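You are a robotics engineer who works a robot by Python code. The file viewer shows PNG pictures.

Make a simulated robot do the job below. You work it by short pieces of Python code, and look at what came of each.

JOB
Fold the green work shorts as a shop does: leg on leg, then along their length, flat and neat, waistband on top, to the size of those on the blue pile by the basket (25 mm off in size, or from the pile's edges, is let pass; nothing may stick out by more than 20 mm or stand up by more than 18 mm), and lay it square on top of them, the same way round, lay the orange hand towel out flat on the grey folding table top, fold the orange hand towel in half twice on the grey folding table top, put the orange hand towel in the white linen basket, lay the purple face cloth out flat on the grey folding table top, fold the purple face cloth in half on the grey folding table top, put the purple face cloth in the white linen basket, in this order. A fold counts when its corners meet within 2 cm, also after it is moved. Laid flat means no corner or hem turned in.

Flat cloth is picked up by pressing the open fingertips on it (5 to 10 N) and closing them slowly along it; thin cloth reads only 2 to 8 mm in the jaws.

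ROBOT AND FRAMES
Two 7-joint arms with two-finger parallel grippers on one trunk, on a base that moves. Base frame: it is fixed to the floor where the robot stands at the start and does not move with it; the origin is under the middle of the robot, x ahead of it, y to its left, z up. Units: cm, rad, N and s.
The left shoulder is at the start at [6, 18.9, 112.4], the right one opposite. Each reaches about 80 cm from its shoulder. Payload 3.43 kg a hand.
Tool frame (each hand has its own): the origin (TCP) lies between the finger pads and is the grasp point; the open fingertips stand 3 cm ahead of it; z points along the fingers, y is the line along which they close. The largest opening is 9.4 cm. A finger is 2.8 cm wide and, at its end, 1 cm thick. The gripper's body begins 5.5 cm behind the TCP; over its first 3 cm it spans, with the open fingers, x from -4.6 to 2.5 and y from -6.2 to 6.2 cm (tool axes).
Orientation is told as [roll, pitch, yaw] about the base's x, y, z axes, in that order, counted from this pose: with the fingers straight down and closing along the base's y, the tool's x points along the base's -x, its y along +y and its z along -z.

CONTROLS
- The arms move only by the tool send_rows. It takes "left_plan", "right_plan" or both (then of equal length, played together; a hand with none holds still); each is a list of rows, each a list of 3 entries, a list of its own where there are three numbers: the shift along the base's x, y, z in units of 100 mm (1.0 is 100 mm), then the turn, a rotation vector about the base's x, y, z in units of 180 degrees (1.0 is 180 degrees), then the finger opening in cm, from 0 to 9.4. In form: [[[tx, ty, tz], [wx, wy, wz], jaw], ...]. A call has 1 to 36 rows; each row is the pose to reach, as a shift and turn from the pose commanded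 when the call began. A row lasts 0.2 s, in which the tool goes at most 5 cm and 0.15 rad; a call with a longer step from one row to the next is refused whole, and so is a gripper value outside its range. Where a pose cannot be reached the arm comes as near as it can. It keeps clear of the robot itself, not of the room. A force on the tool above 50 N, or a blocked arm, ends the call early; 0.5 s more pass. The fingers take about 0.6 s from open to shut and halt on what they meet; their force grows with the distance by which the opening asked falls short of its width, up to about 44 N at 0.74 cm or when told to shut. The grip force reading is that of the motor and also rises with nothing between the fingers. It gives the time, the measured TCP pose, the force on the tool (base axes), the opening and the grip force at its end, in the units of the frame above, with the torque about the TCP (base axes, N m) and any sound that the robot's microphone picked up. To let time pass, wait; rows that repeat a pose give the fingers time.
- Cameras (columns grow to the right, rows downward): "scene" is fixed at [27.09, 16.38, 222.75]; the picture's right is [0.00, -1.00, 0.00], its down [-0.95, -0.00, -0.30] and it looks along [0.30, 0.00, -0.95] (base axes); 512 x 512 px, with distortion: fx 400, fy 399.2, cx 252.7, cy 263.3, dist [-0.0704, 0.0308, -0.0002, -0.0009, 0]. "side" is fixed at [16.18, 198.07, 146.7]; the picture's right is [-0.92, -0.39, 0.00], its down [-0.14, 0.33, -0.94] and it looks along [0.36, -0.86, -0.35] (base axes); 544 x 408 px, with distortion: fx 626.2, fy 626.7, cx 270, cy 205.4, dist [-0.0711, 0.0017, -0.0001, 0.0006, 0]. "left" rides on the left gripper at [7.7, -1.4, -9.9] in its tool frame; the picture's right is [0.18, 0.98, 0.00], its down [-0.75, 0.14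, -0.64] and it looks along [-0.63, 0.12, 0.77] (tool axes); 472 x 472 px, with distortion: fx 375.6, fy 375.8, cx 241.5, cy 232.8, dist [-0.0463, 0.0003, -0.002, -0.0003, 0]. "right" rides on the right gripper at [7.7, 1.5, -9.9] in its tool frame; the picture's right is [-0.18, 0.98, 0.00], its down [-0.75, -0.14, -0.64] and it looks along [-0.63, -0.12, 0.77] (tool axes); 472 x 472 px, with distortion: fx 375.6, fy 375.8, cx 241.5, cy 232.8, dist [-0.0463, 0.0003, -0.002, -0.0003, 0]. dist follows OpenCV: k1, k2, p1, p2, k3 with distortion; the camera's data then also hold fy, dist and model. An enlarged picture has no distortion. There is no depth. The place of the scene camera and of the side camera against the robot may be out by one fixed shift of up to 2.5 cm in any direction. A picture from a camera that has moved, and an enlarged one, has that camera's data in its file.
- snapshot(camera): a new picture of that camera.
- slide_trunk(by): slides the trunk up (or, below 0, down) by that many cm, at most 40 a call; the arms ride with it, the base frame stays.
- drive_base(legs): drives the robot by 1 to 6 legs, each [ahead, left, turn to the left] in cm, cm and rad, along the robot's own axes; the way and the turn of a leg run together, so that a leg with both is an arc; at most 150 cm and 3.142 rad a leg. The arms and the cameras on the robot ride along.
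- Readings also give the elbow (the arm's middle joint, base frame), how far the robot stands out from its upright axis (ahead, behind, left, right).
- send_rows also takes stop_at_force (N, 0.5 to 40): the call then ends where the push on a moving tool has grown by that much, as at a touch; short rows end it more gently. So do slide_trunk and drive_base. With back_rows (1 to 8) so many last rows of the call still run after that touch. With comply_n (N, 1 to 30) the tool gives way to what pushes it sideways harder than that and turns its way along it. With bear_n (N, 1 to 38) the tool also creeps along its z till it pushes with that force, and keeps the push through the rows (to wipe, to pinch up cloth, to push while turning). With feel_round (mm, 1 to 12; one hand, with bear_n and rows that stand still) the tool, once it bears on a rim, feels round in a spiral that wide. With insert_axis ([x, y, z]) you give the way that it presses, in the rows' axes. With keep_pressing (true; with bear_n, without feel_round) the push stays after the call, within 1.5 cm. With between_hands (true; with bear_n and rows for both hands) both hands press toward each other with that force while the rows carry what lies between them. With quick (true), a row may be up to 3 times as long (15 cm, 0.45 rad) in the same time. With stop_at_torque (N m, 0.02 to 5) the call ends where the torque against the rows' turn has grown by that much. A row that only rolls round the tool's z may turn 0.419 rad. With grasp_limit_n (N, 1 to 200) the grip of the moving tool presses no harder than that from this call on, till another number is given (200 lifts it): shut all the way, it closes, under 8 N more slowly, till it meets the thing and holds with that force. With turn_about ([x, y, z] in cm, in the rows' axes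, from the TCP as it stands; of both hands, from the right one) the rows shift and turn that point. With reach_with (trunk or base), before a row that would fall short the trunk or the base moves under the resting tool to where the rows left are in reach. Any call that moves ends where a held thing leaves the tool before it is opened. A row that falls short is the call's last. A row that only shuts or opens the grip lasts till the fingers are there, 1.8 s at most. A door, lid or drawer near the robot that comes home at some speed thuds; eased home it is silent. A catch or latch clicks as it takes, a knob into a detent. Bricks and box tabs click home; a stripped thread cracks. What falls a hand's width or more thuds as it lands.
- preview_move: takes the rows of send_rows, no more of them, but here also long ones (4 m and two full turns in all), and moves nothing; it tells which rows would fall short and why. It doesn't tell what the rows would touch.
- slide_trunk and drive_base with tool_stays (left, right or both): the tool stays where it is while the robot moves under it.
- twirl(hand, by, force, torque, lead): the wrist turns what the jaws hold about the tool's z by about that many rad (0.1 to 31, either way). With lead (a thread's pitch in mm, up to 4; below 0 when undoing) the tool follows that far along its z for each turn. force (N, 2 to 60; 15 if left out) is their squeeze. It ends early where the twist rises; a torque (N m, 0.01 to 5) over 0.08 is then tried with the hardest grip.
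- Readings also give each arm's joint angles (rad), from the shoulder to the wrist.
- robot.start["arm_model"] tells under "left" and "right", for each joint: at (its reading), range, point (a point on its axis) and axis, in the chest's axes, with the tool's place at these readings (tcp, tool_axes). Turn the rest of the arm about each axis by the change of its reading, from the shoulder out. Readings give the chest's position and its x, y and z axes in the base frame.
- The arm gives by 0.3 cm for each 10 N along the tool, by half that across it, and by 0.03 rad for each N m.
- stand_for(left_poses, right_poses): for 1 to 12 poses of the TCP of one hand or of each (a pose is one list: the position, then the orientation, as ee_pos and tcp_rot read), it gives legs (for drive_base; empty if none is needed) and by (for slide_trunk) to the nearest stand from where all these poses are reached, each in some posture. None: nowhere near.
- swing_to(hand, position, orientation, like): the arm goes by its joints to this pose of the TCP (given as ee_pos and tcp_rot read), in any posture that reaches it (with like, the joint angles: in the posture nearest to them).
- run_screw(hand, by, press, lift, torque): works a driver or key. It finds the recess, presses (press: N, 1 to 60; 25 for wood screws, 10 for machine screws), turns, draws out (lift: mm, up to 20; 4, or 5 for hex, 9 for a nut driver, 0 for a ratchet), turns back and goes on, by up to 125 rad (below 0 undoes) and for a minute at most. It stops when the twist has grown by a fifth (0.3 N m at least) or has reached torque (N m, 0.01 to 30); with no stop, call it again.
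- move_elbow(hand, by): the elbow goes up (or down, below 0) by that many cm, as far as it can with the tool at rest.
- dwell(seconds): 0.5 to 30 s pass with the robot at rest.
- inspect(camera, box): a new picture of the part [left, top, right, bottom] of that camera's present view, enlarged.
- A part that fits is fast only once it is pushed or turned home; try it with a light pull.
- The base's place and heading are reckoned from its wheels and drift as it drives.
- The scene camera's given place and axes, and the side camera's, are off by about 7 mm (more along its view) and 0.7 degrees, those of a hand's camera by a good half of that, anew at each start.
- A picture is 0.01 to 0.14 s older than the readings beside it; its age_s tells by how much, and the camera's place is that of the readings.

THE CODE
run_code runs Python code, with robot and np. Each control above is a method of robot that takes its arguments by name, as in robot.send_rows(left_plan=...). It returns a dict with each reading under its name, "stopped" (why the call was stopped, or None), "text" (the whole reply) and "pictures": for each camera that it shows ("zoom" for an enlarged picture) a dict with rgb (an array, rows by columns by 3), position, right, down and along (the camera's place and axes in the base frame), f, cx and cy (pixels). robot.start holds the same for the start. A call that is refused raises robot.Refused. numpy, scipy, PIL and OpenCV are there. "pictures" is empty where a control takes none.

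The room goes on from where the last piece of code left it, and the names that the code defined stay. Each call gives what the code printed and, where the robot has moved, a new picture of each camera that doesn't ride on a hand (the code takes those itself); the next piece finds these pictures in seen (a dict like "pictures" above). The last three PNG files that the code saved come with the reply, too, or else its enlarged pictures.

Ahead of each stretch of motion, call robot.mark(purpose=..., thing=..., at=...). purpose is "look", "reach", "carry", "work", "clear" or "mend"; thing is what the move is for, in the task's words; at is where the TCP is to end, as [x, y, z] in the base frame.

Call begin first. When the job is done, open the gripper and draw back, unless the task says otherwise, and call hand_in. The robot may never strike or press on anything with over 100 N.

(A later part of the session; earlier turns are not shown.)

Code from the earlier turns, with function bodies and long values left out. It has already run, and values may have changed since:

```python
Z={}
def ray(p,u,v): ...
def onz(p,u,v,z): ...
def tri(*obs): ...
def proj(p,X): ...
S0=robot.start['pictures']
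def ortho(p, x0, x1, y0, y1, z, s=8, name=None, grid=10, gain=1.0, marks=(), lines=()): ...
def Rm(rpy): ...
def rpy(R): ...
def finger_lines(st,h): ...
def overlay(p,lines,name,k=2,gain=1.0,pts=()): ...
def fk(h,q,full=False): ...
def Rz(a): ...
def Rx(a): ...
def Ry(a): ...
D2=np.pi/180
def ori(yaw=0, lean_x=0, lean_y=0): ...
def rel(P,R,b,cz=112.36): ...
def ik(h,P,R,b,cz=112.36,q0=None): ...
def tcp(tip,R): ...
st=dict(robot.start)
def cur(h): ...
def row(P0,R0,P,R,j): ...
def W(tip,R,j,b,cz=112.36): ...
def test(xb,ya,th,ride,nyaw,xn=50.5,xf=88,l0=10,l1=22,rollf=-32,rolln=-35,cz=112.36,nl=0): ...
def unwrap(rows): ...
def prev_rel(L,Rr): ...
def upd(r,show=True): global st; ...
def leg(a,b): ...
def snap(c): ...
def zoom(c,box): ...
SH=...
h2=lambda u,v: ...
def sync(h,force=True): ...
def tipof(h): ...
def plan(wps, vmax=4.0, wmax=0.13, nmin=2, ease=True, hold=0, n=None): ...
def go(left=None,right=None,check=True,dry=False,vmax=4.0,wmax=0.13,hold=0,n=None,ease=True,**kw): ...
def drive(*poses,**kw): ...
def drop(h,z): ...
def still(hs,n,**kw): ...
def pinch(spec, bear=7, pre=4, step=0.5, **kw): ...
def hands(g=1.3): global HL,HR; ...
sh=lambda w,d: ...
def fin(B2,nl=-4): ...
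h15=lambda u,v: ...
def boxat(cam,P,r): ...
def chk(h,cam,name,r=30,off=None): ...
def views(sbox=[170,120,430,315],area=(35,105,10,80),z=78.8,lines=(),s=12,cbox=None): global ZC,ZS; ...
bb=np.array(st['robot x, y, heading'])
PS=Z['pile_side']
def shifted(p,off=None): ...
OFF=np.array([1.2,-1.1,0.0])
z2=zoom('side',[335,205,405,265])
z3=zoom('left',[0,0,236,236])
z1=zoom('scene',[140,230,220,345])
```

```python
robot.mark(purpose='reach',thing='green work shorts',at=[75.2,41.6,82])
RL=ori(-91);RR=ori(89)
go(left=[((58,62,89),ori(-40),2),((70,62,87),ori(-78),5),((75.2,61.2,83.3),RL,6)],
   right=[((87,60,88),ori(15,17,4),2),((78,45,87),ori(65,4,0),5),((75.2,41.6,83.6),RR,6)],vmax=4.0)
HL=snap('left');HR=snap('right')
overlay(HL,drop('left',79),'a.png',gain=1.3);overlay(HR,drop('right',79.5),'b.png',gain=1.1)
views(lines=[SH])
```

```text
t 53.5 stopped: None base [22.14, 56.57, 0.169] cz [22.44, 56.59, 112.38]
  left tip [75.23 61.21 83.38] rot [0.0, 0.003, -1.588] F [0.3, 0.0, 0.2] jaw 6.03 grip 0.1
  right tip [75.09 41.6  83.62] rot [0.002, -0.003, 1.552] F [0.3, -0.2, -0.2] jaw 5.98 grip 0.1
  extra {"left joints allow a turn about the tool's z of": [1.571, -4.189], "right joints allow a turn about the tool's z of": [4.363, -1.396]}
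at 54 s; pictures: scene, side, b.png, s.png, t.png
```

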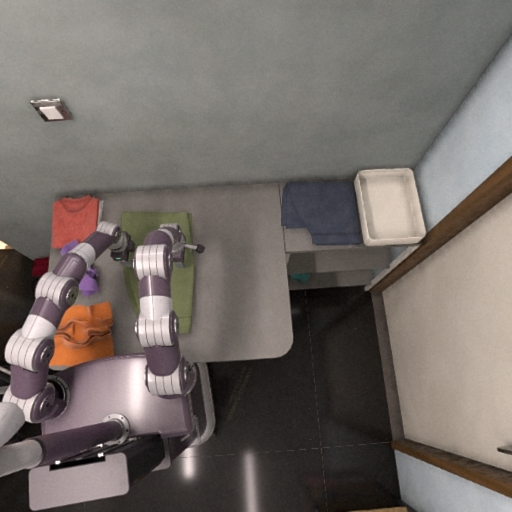

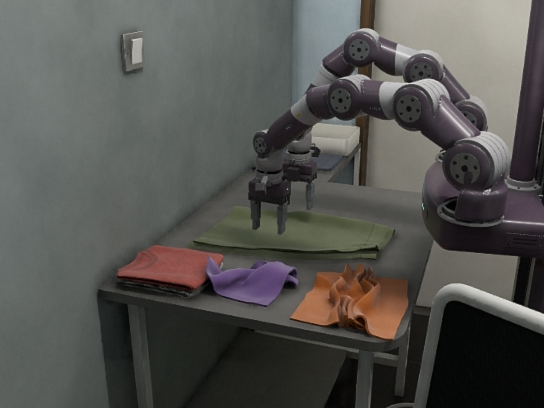

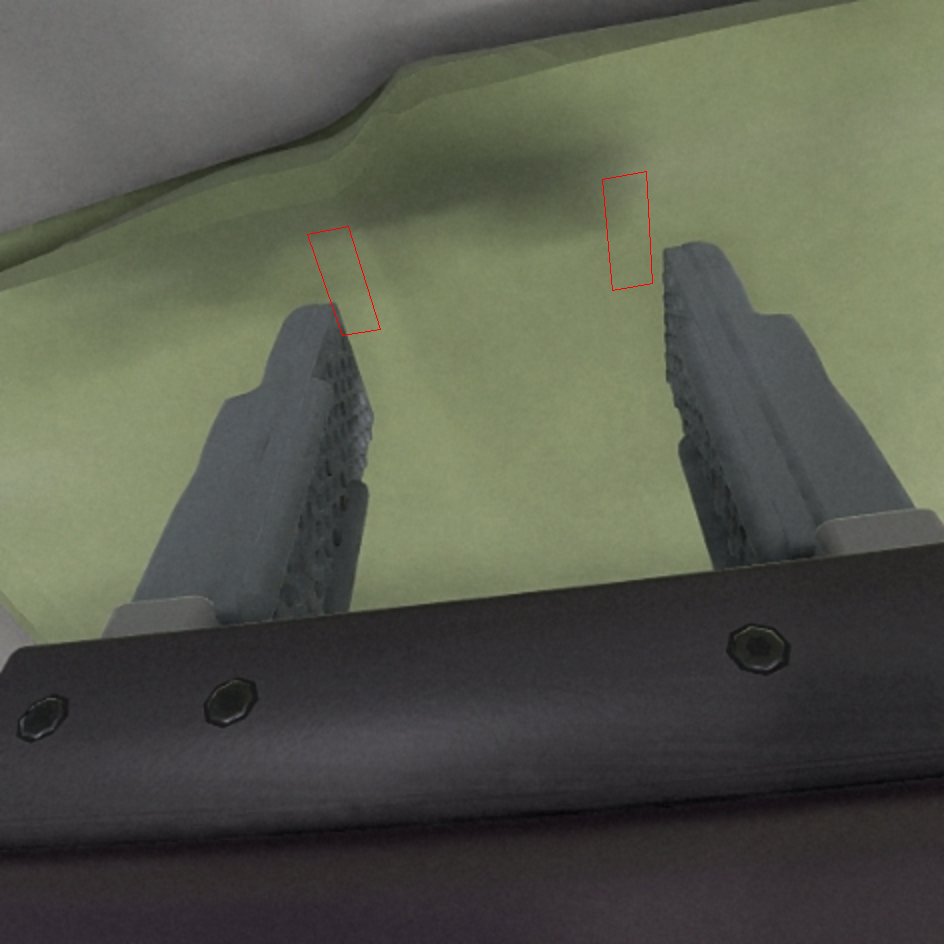

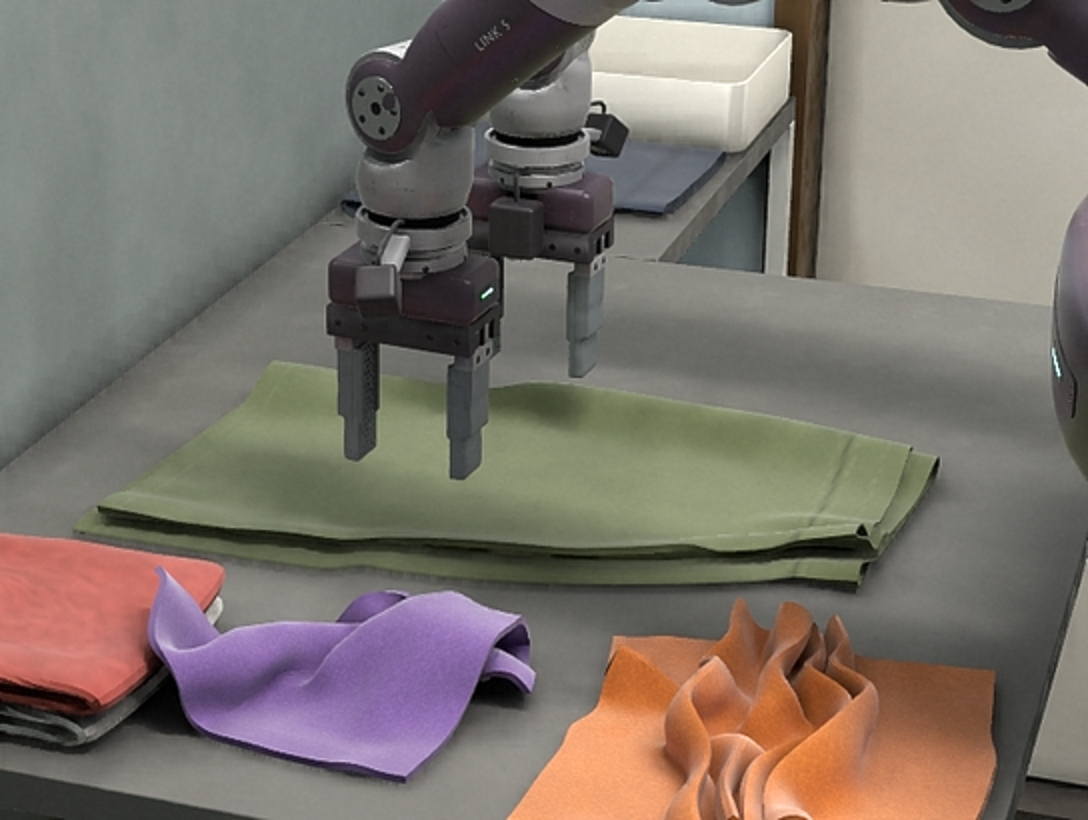

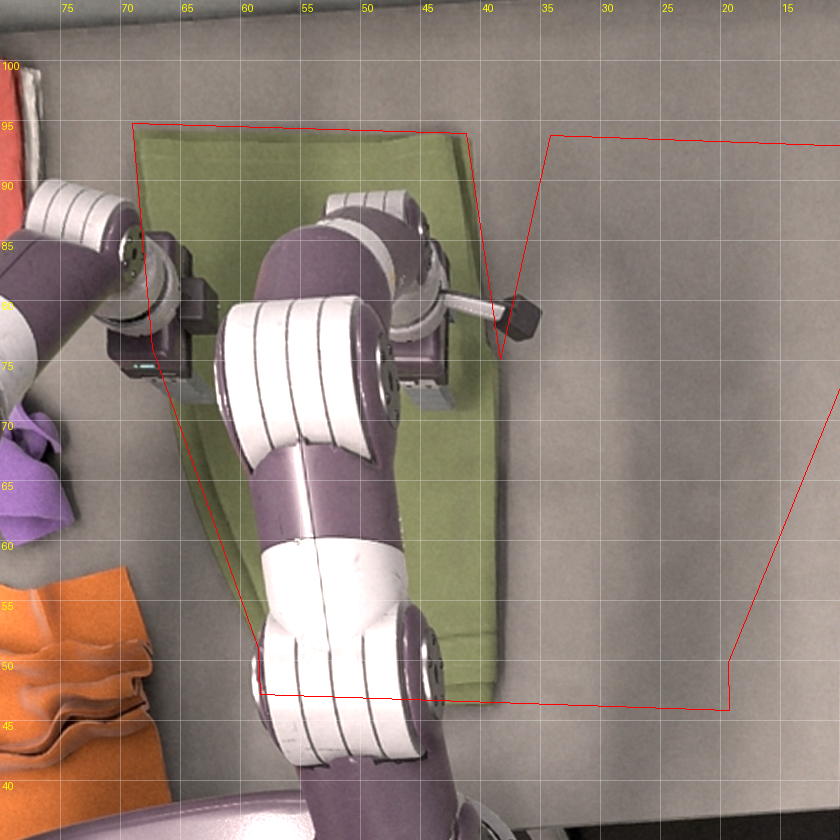

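```python
overlay(HL,drop('left',79),'a.png',gain=1.3)
zs=zoom('side',[235,175,330,245]);overlay(zs,[np.array(l)-OFF for l in finger_lines(st,'left')+finger_lines(st,'right')],'b.png',gain=1.5)
zc=zoom('scene',[105,225,205,305]);overlay(zc,[np.array(l)-OFF for l in finger_lines(st,'left')+finger_lines(st,'right')],'c.png',gain=1.5)
print('crotch by right cam',onz(HR,*h2(405,66),79.3).round(2))
```

```text
crotch by right cam [75.86 37.12 79.3 ]
at 54 s; pictures: a.png, b.png, c.png
```

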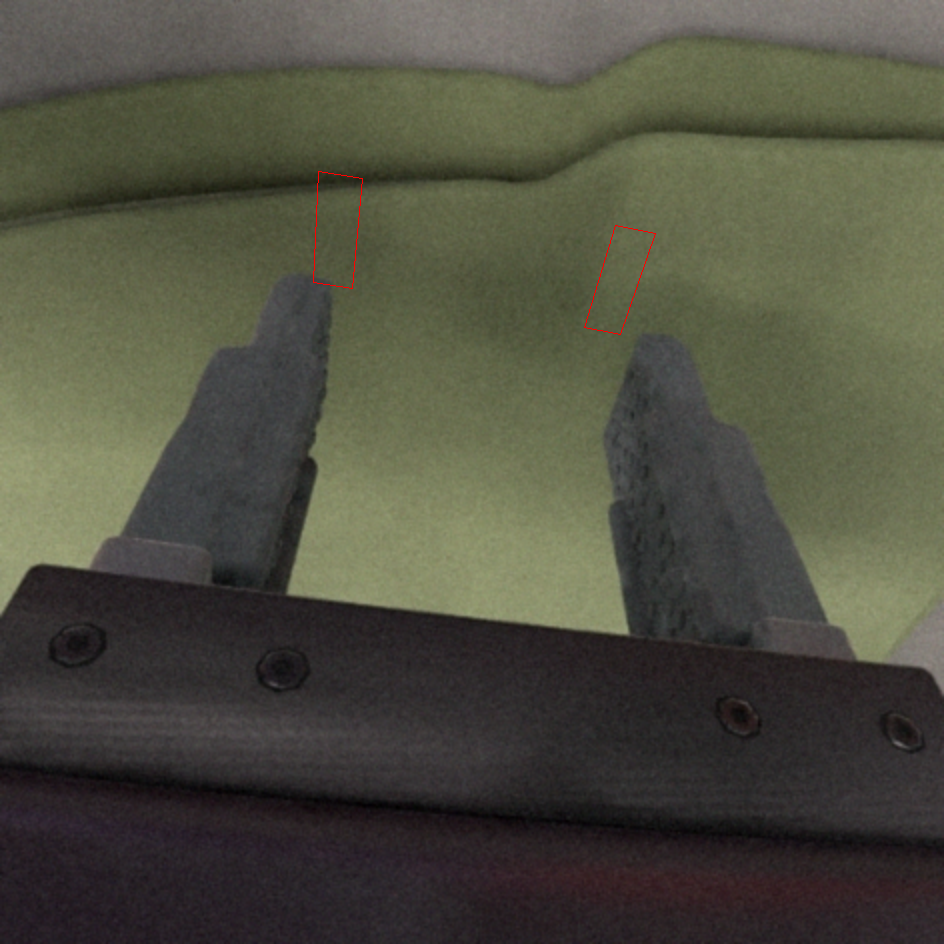

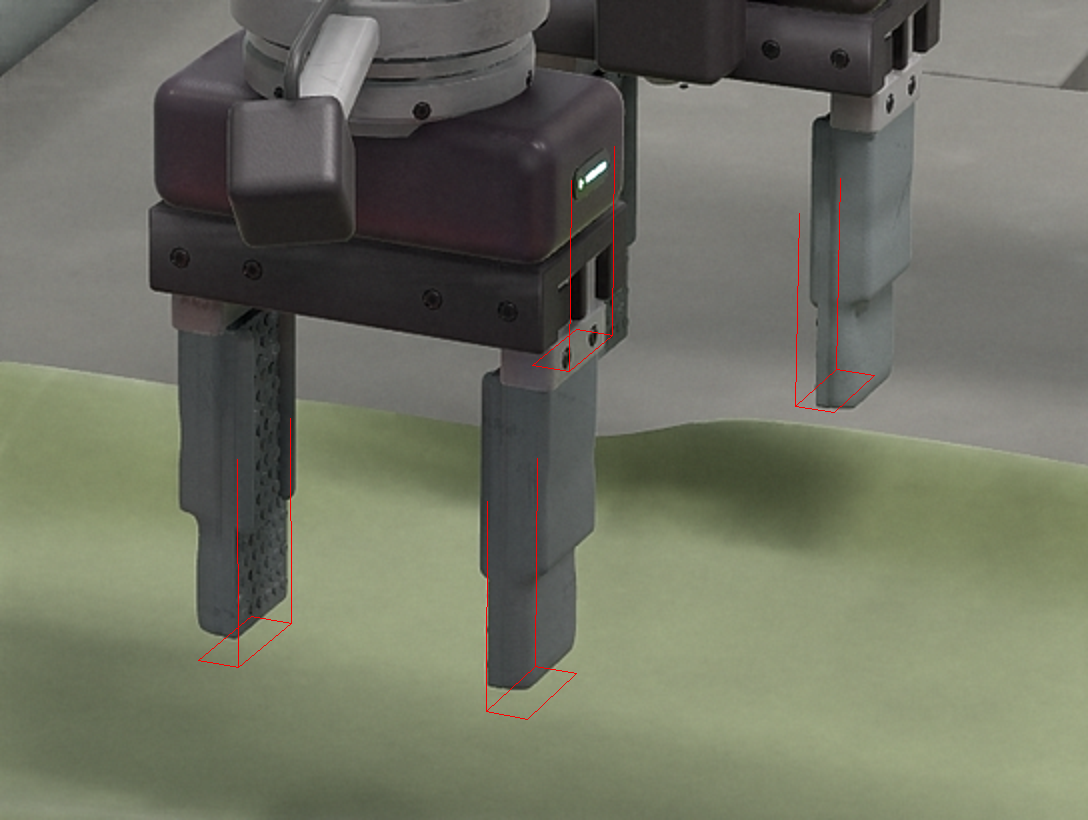

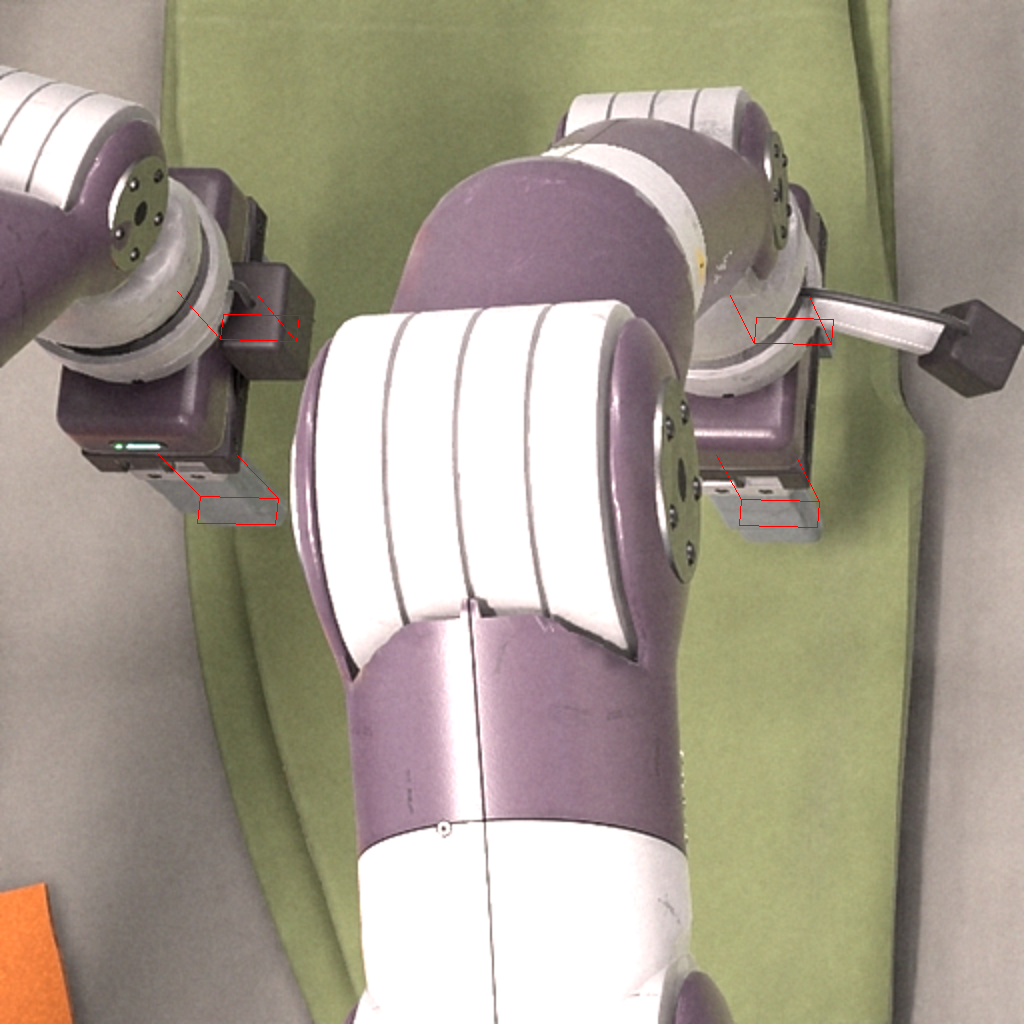

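```python
go(left=[((75.25,60.9,79.1),RL,6)],right=[((75.55,41.6,79.6),RR,6)],vmax=1.6)
r=pinch({'left':(0,0,0),'right':(0,0,0)},bear=8,pre=6)
hands();views(lines=[SH])
```

```text
t 54.8 stopped: None base [22.14, 56.57, 0.169] cz [22.45, 56.59, 112.38]
  left tip [75.29 60.91 79.16] rot [0.0, 0.003, -1.588] F [0.2, 0.3, 0.1] jaw 6.03 grip 0.1
  right tip [75.48 41.66 79.58] rot [0.002, -0.003, 1.552] F [-0.2, 0.0, 0.1] jaw 5.98 grip 0.1
  extra {"left joints allow a turn about the tool's z of": [1.571, -4.189], "right joints allow a turn about the tool's z of": [4.363, -1.396]}
t 61.3 stopped: None base [22.14, 56.57, 0.169] cz [22.28, 56.59, 112.36]
  left tip [75.31 60.95 78.32] rot [0.002, 0.0, -1.588] F [-0.7, -1.2, 7.8] jaw 0.81 grip 25.5
  right tip [75.52 41.66 78.78] rot [-0.003, -0.002, 1.557] F [-1.4, 1.1, 8.0] jaw 1.2 grip 36.7
  extra {'left_mean force': [-0.21, -0.39, 7.09], 'right_mean force': [-0.39, 0.43, 7.0], "left joints allow a turn about the tool's z of": [1.571, -4.189], "right joints allow a turn about the tool's z of": [4.363, -1.396]}
at 61 s; pictures: scene, side, hands.png, s.png, t.png
```

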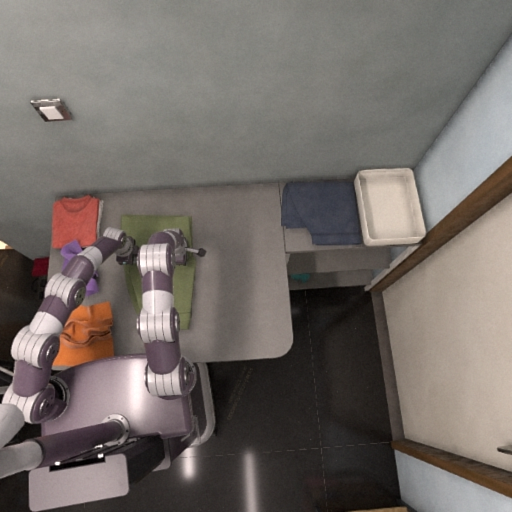

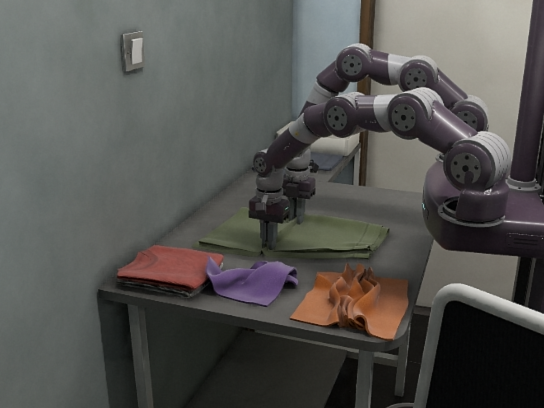

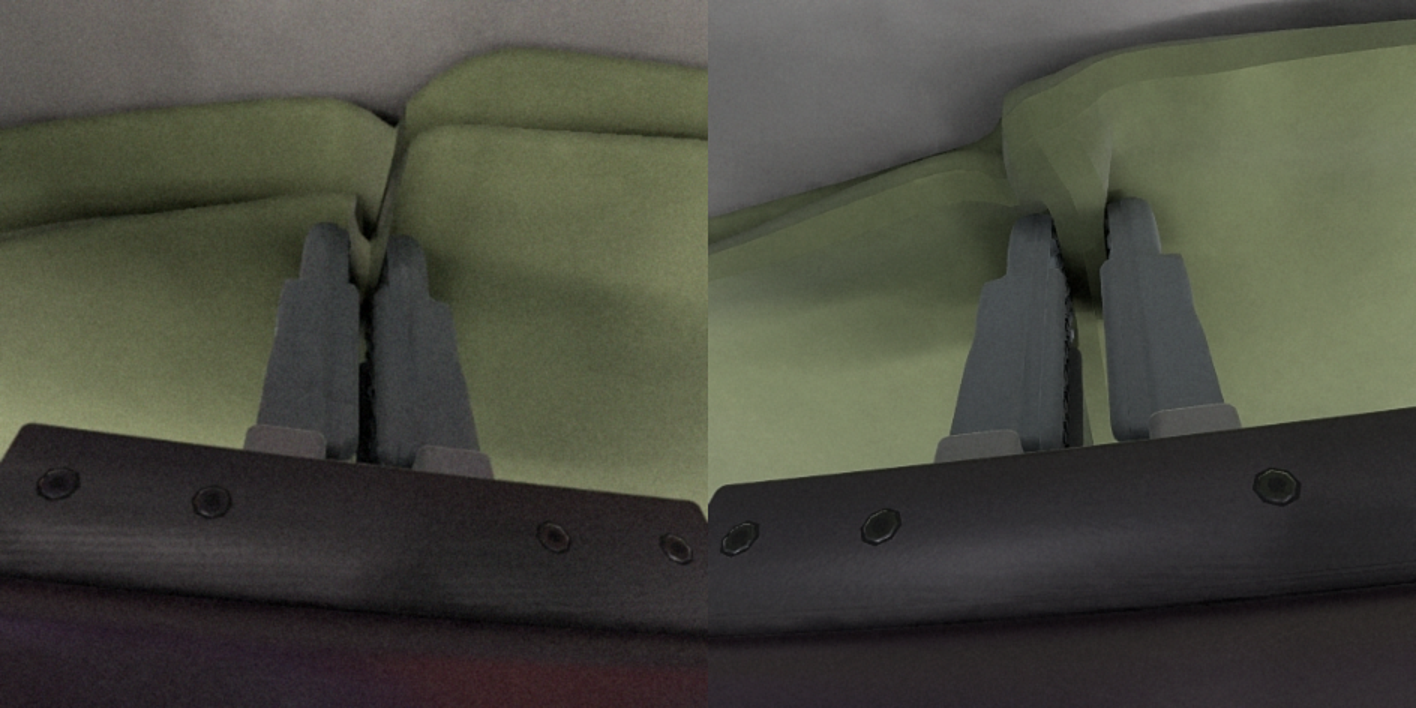

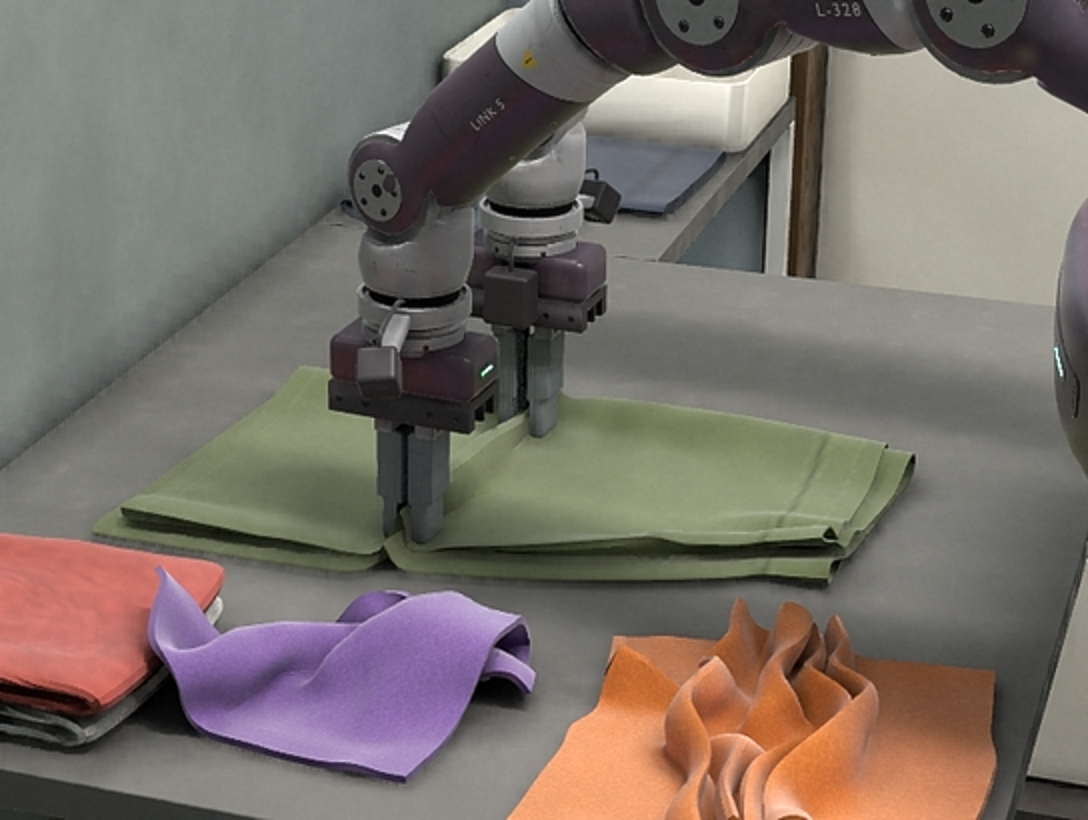

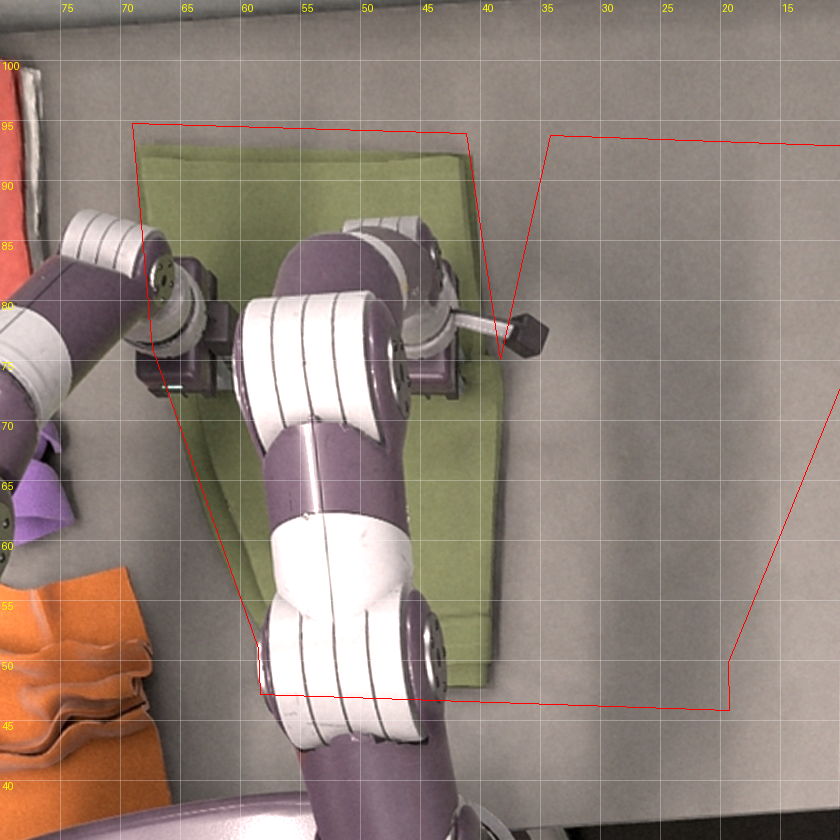

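```python
robot.mark(purpose='work',thing='green work shorts',at=[75.5,41.6,110])
go(left=[((75.3,60.9,91.3),ori(-91,8),0)],right=[((75.5,41.7,91.8),ori(89,8),0)],vmax=1.8)
hands();views(sbox=[170,90,430,285],lines=[SH])
```

```text
t 63.5 stopped: None base [22.14, 56.57, 0.169] cz [22.4, 56.56, 112.35]
  left tip [75.27 60.89 90.84] rot [0.134, 0.0, -1.586] F [0.3, -0.1, -0.7] jaw 0.78 grip 24.6
  right tip [75.44 41.7  91.4 ] rot [-0.134, -0.005, 1.551] F [-0.3, 0.3, -1.1] jaw 1.2 grip 36.7
  extra {"left joints allow a turn about the tool's z of": [1.745, -4.189], "right joints allow a turn about the tool's z of": [4.363, -1.396]}
at 64 s; pictures: scene, side, hands.png, s.png, t.png
```

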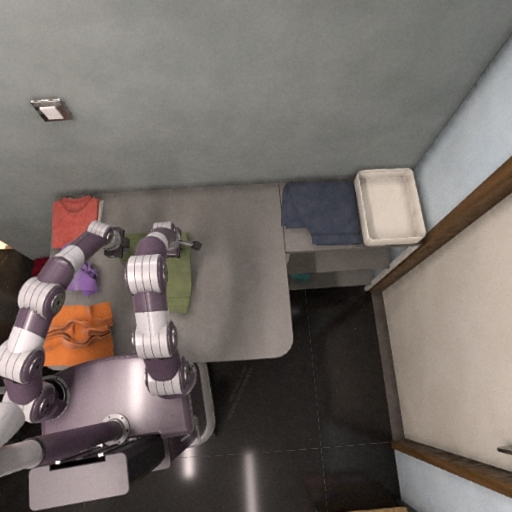

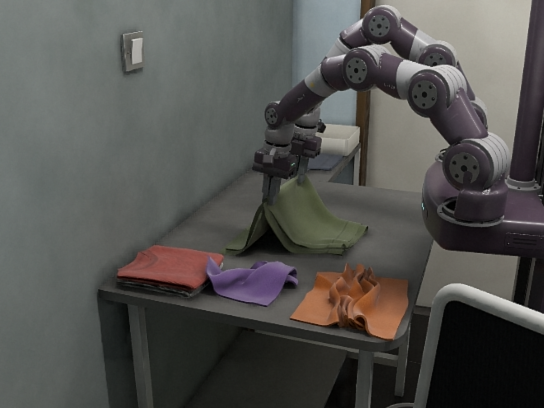

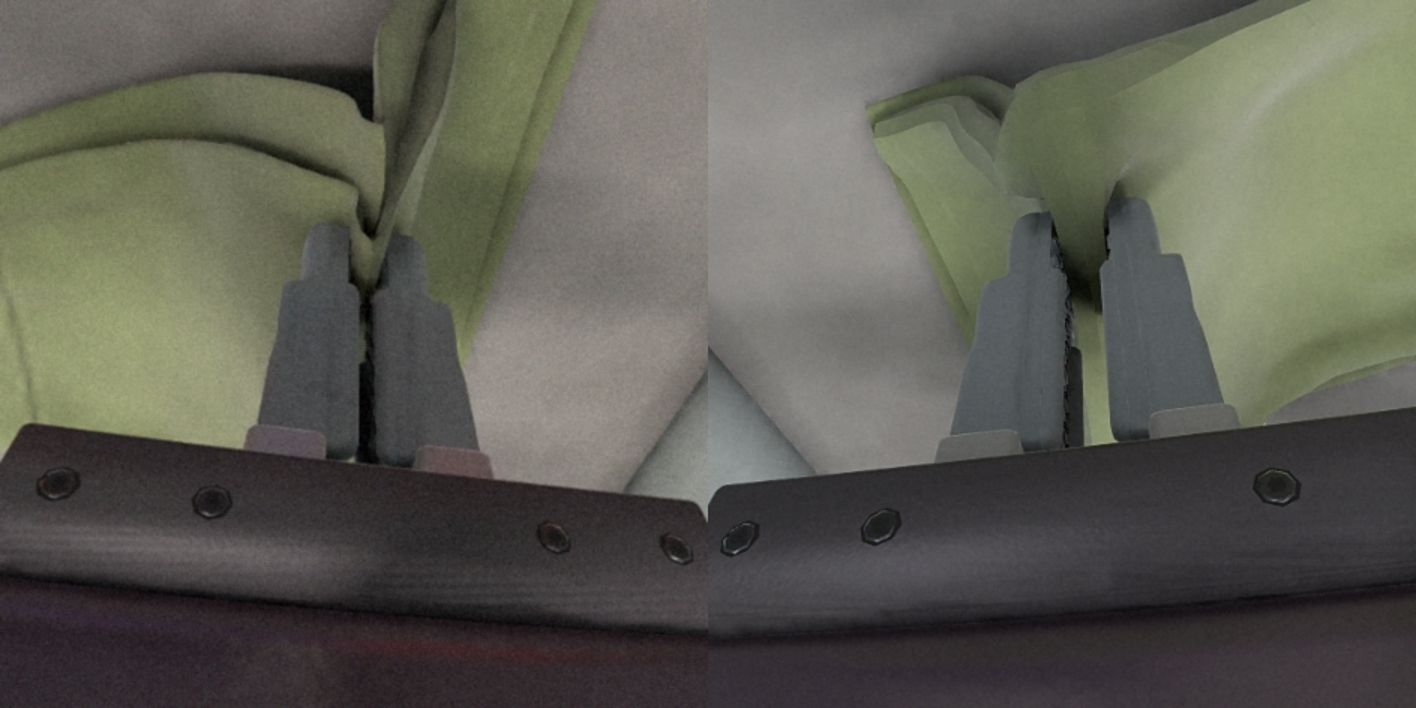

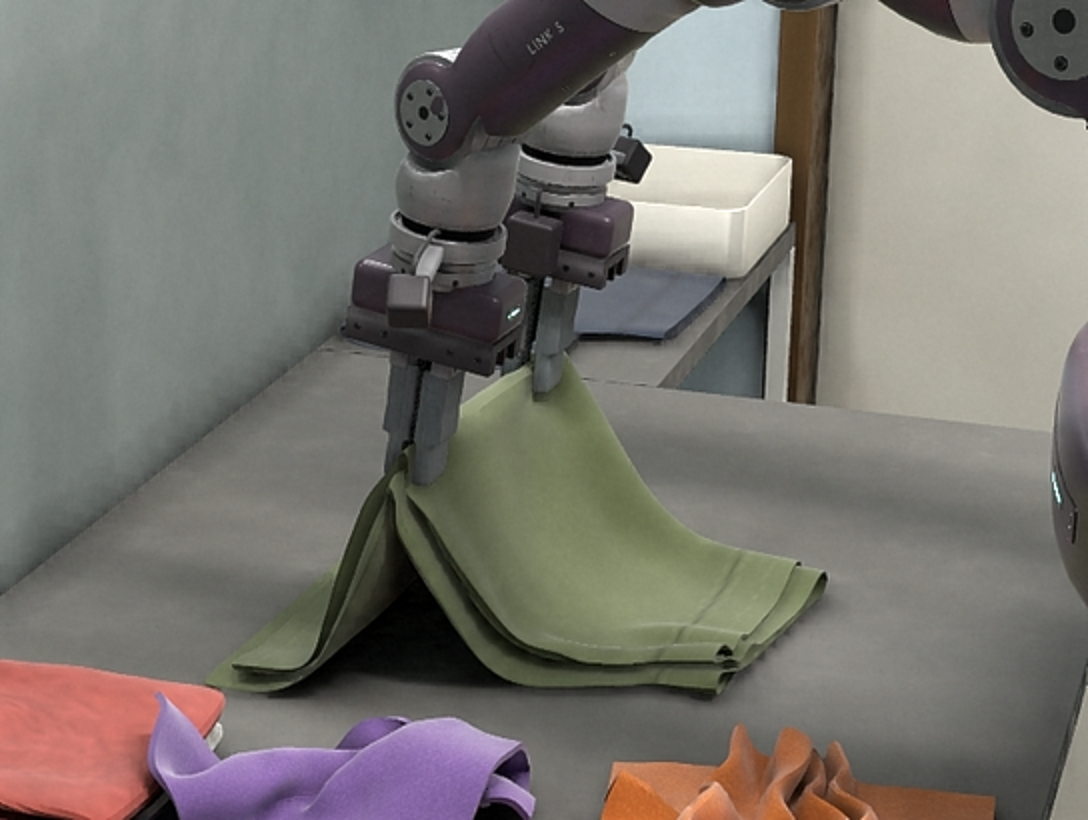

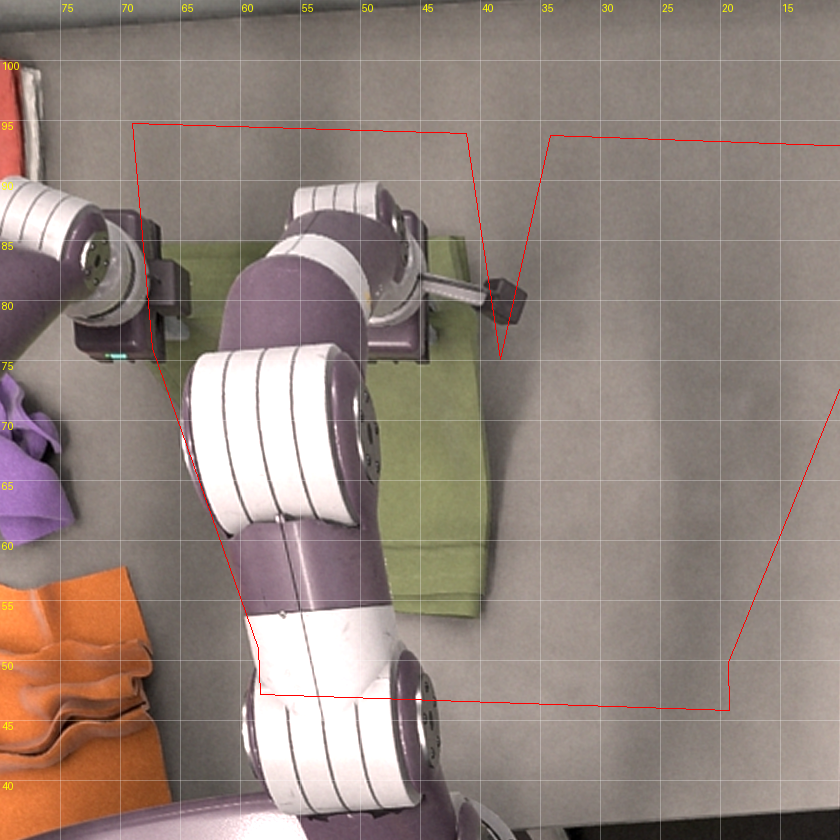

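```python
def trunk(by,**kw):
    r=upd(robot.slide_trunk(by=by,**kw));sync('left');sync('right');return r
robot.mark(purpose='carry',thing='green work shorts',at=[105,-21.5,83.5])
trunk(17)
z=zoom('side',[170,60,430,255]);overlay(z,[],'a.png',gain=1.4)
b0=np.array(st['robot x, y, heading']);mid=(tipof('left')+tipof('right'))/2
relm=Rz(-b0[2])@(mid-[b0[0],b0[1],0]);print(relm)
th=11.8;yb=-11.6-(Rz(th*D2)@relm)[1];print(yb)
drive((15.5,28,11),(15,yb,th))
hands()
z=zoom('side',[230,40,430,190]);overlay(z,[],'s.png',gain=1.4)
```

```text
t 66.4 stopped: None base [22.14, 56.57, 0.169] cz [22.51, 56.54, 129.34]
  left tip [ 75.32  60.85 107.78] rot [0.133, 0.0, -1.587] F [-0.1, -0.3, -1.0] jaw 0.78 grip 24.2
  right tip [ 75.53  41.62 108.33] rot [-0.134, -0.005, 1.551] F [-0.1, 0.3, -1.7] jaw 1.2 grip 36.2
[ 51.62798602 -14.22101474 108.05171265]
-8.237231741519611
t 71.4 stopped: None base [15.18, -7.57, 0.212] cz [15.49, -7.88, 129.32]
  left tip [ 68.08  -1.46 107.85] rot [0.133, 0.002, -1.547] F [0.1, -0.2, -1.1] jaw 0.78 grip 24.4
  right tip [ 69.07 -20.63 108.34] rot [-0.134, -0.005, 1.592] F [-0.1, 0.5, -1.6] jaw 1.2 grip 36.6
at 72 s; pictures: scene, side, a.png, hands.png, s.png
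```

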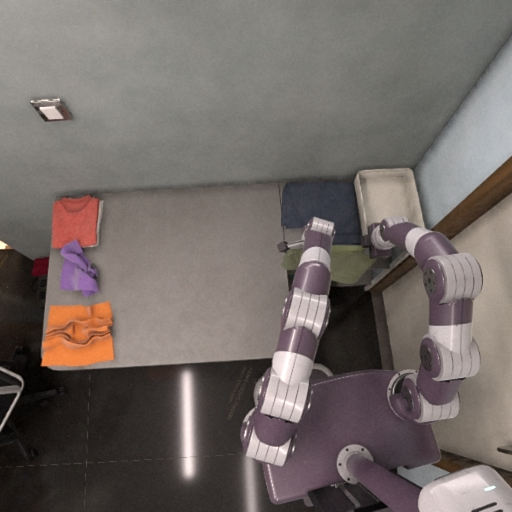

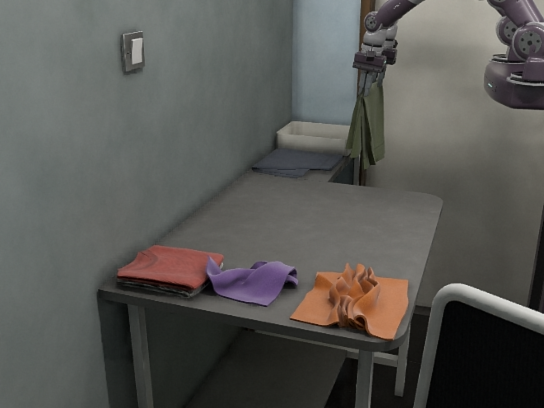

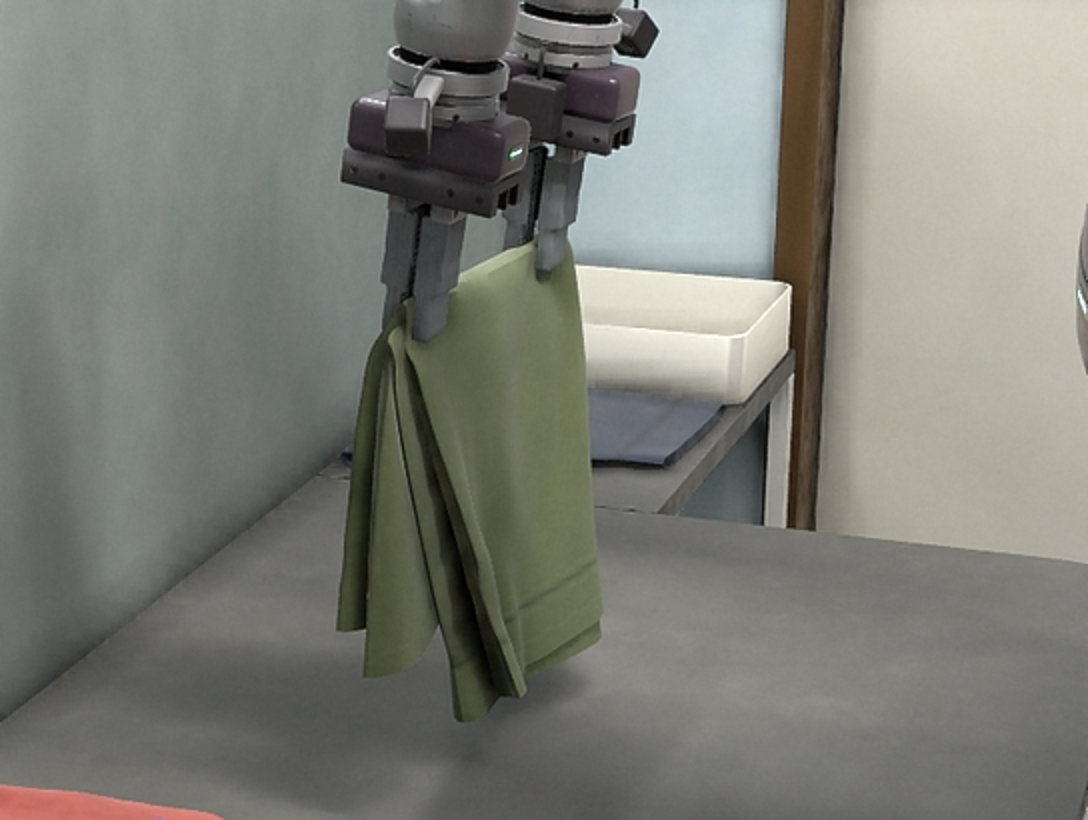

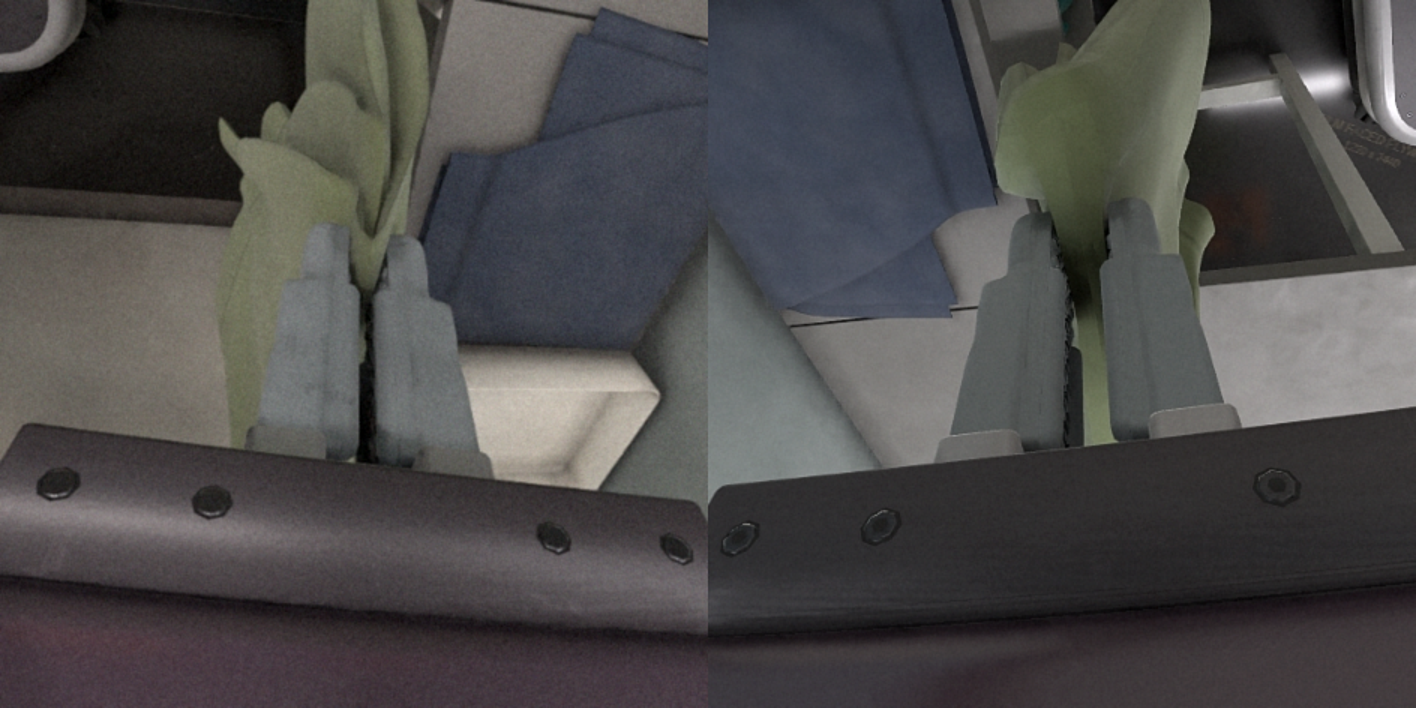

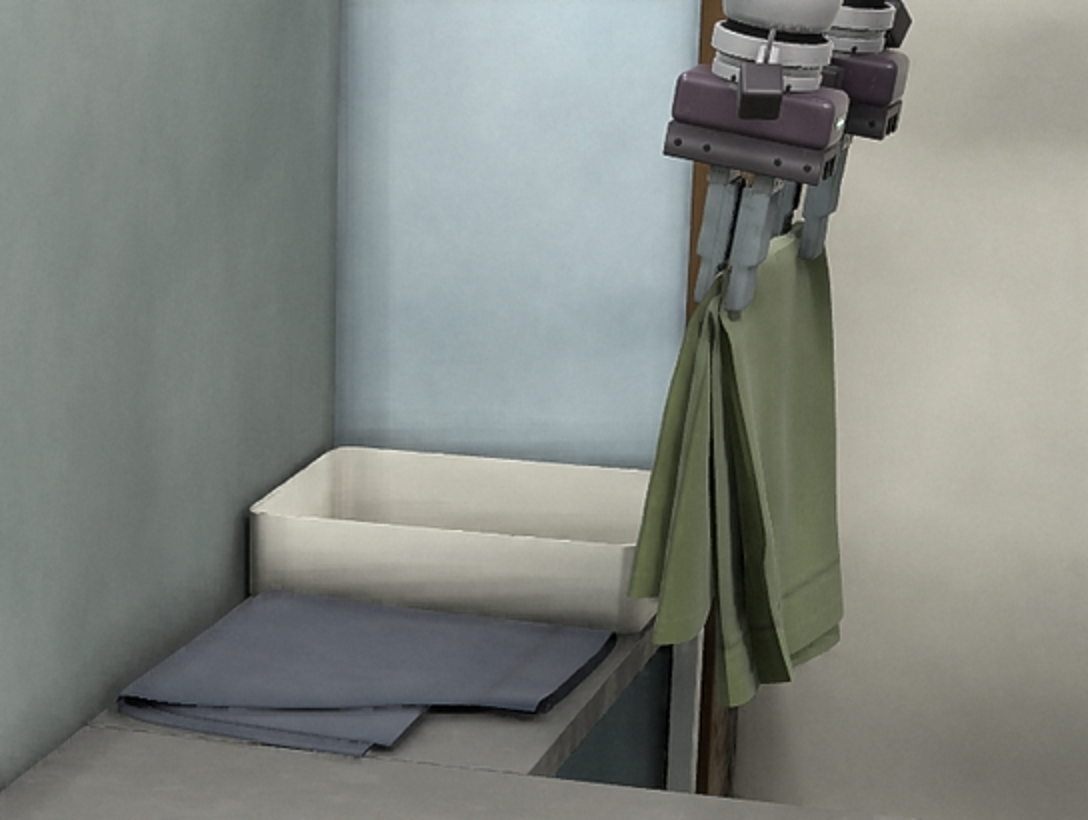

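```python
hR=lambda u,v:h15(u-708,v)
print('blue hem lower',onz(HL,*h15(601,8),78.6).round(2),onz(HR,*hR(951,317),78.6).round(2),'cam',onz(Z['pile_sc'],31,314,78.6).round(2))
print('blue wb L',onz(HL,*h15(452,153),79.6).round(2),onz(HR,*hR(996,205),79.6).round(2),'cam',onz(Z['pile_sc'],189,404,79.6).round(2))
print('table leg foot',onz(HR,*hR(1276,56),0).round(1))
zs=zoom('side',[335,55,415,115]);overlay(zs,[np.array(l)-OFF for l in finger_lines(st,'left')+finger_lines(st,'right')],'a.png',gain=1.3)
b=(42,-25.3,3*D2);b2=(16.5,-25.8,3*D2);cz=129.3
print(prev_rel([(*cur('left'),0,b2,cz),(*cur('left'),0,b,cz),W((82,-2,106),ori(-88.5,15),0,b,cz),W((95,-2,91),ori(-88.5,22),0,b,cz),W((105.5,-2,81),ori(-88.5,28),0,b,cz)],
 [(*cur('right'),0,b2,cz),(*cur('right'),0,b,cz),W((82.5,-21.3,106),ori(91.5,15),0,b,cz),W((95.5,-21.3,91),ori(91.5,22),0,b,cz),W((106.5,-21.3,81),ori(91.5,28),0,b,cz)]))
```

```text
blue hem lower [88.23  3.63 78.6 ] [89.33  3.42 78.6 ] cam [88.08  5.48 78.6 ]
blue wb L [80.46 -7.85 79.6 ] [81.21 -8.58 79.6 ] cam [80.36 -6.23 79.6 ]
table leg foot [47.2  3.9  0. ]
every row is in reach
at 73 s; pictures: scene, side, a.png
```

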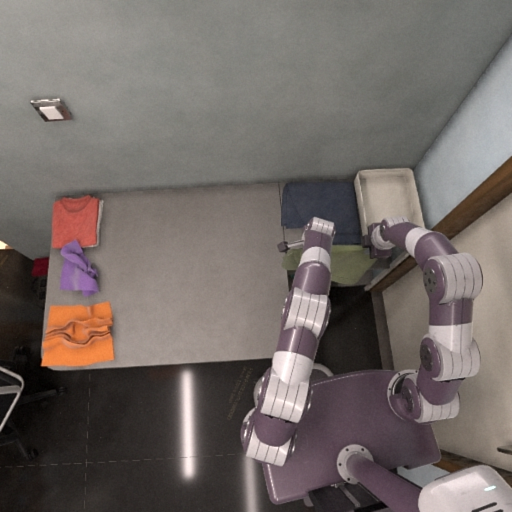

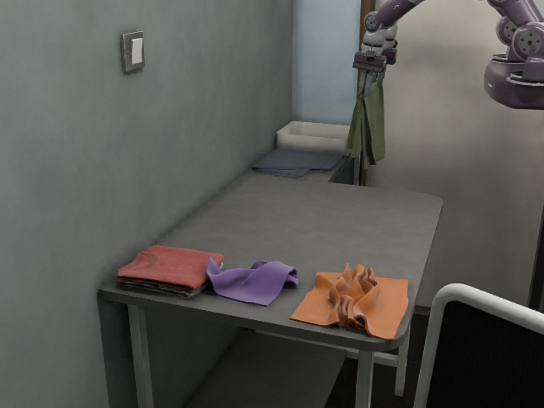

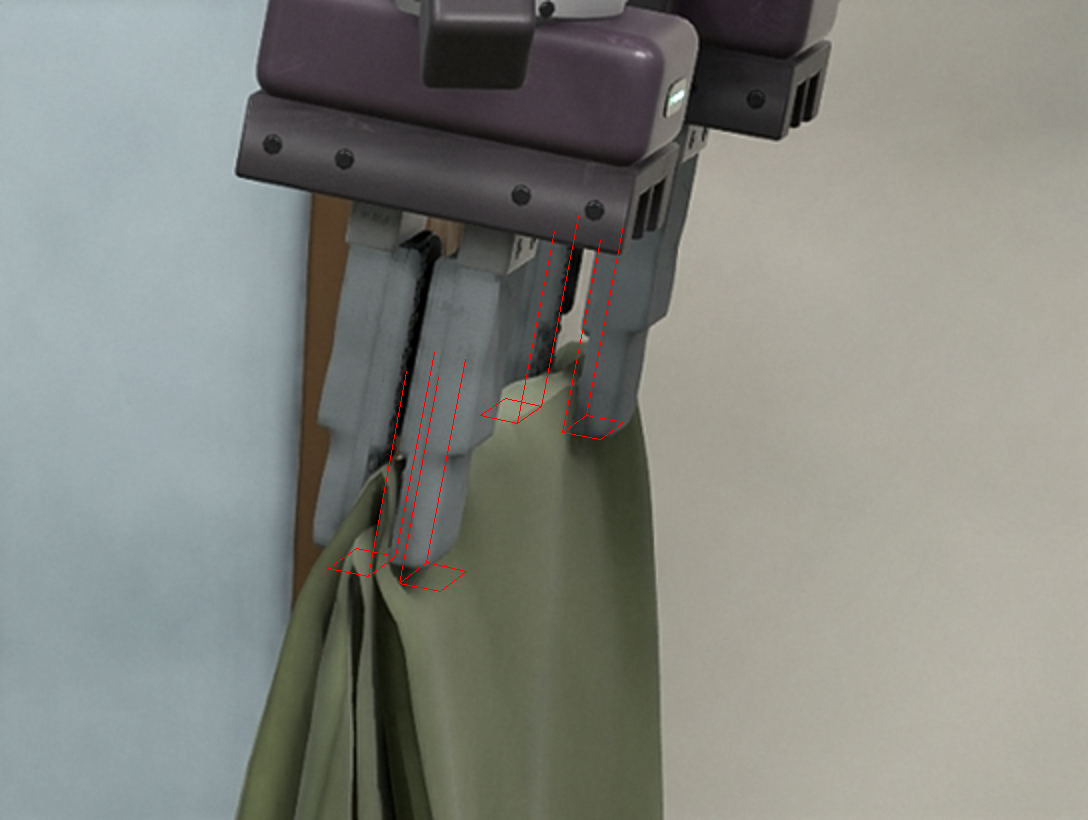

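```python
drive((17,-26.5,3),(42,-25.8,3),tool_stays='both')
hands()
z=zoom('side',[230,40,430,190]);overlay(z,[],'s.png',gain=1.4)
zc=zoom('scene',[262,160,432,330]);overlay(zc,[],'c.png',gain=1.4)
```

```text
t 82.6 stopped: None base [41.36, -26.39, 0.048] cz [41.75, -26.17, 129.32]
  left tip [ 67.64  -1.25 107.8 ] rot [0.131, -0.005, -1.546] F [0.4, -1.8, -0.8] jaw 0.78 grip 24.7
  right tip [ 68.68 -20.31 108.38] rot [-0.133, -0.007, 1.588] F [0.1, 2.2, -1.7] jaw 1.17 grip 36.3
at 84 s; pictures: scene, side, hands.png, s.png, c.png
```

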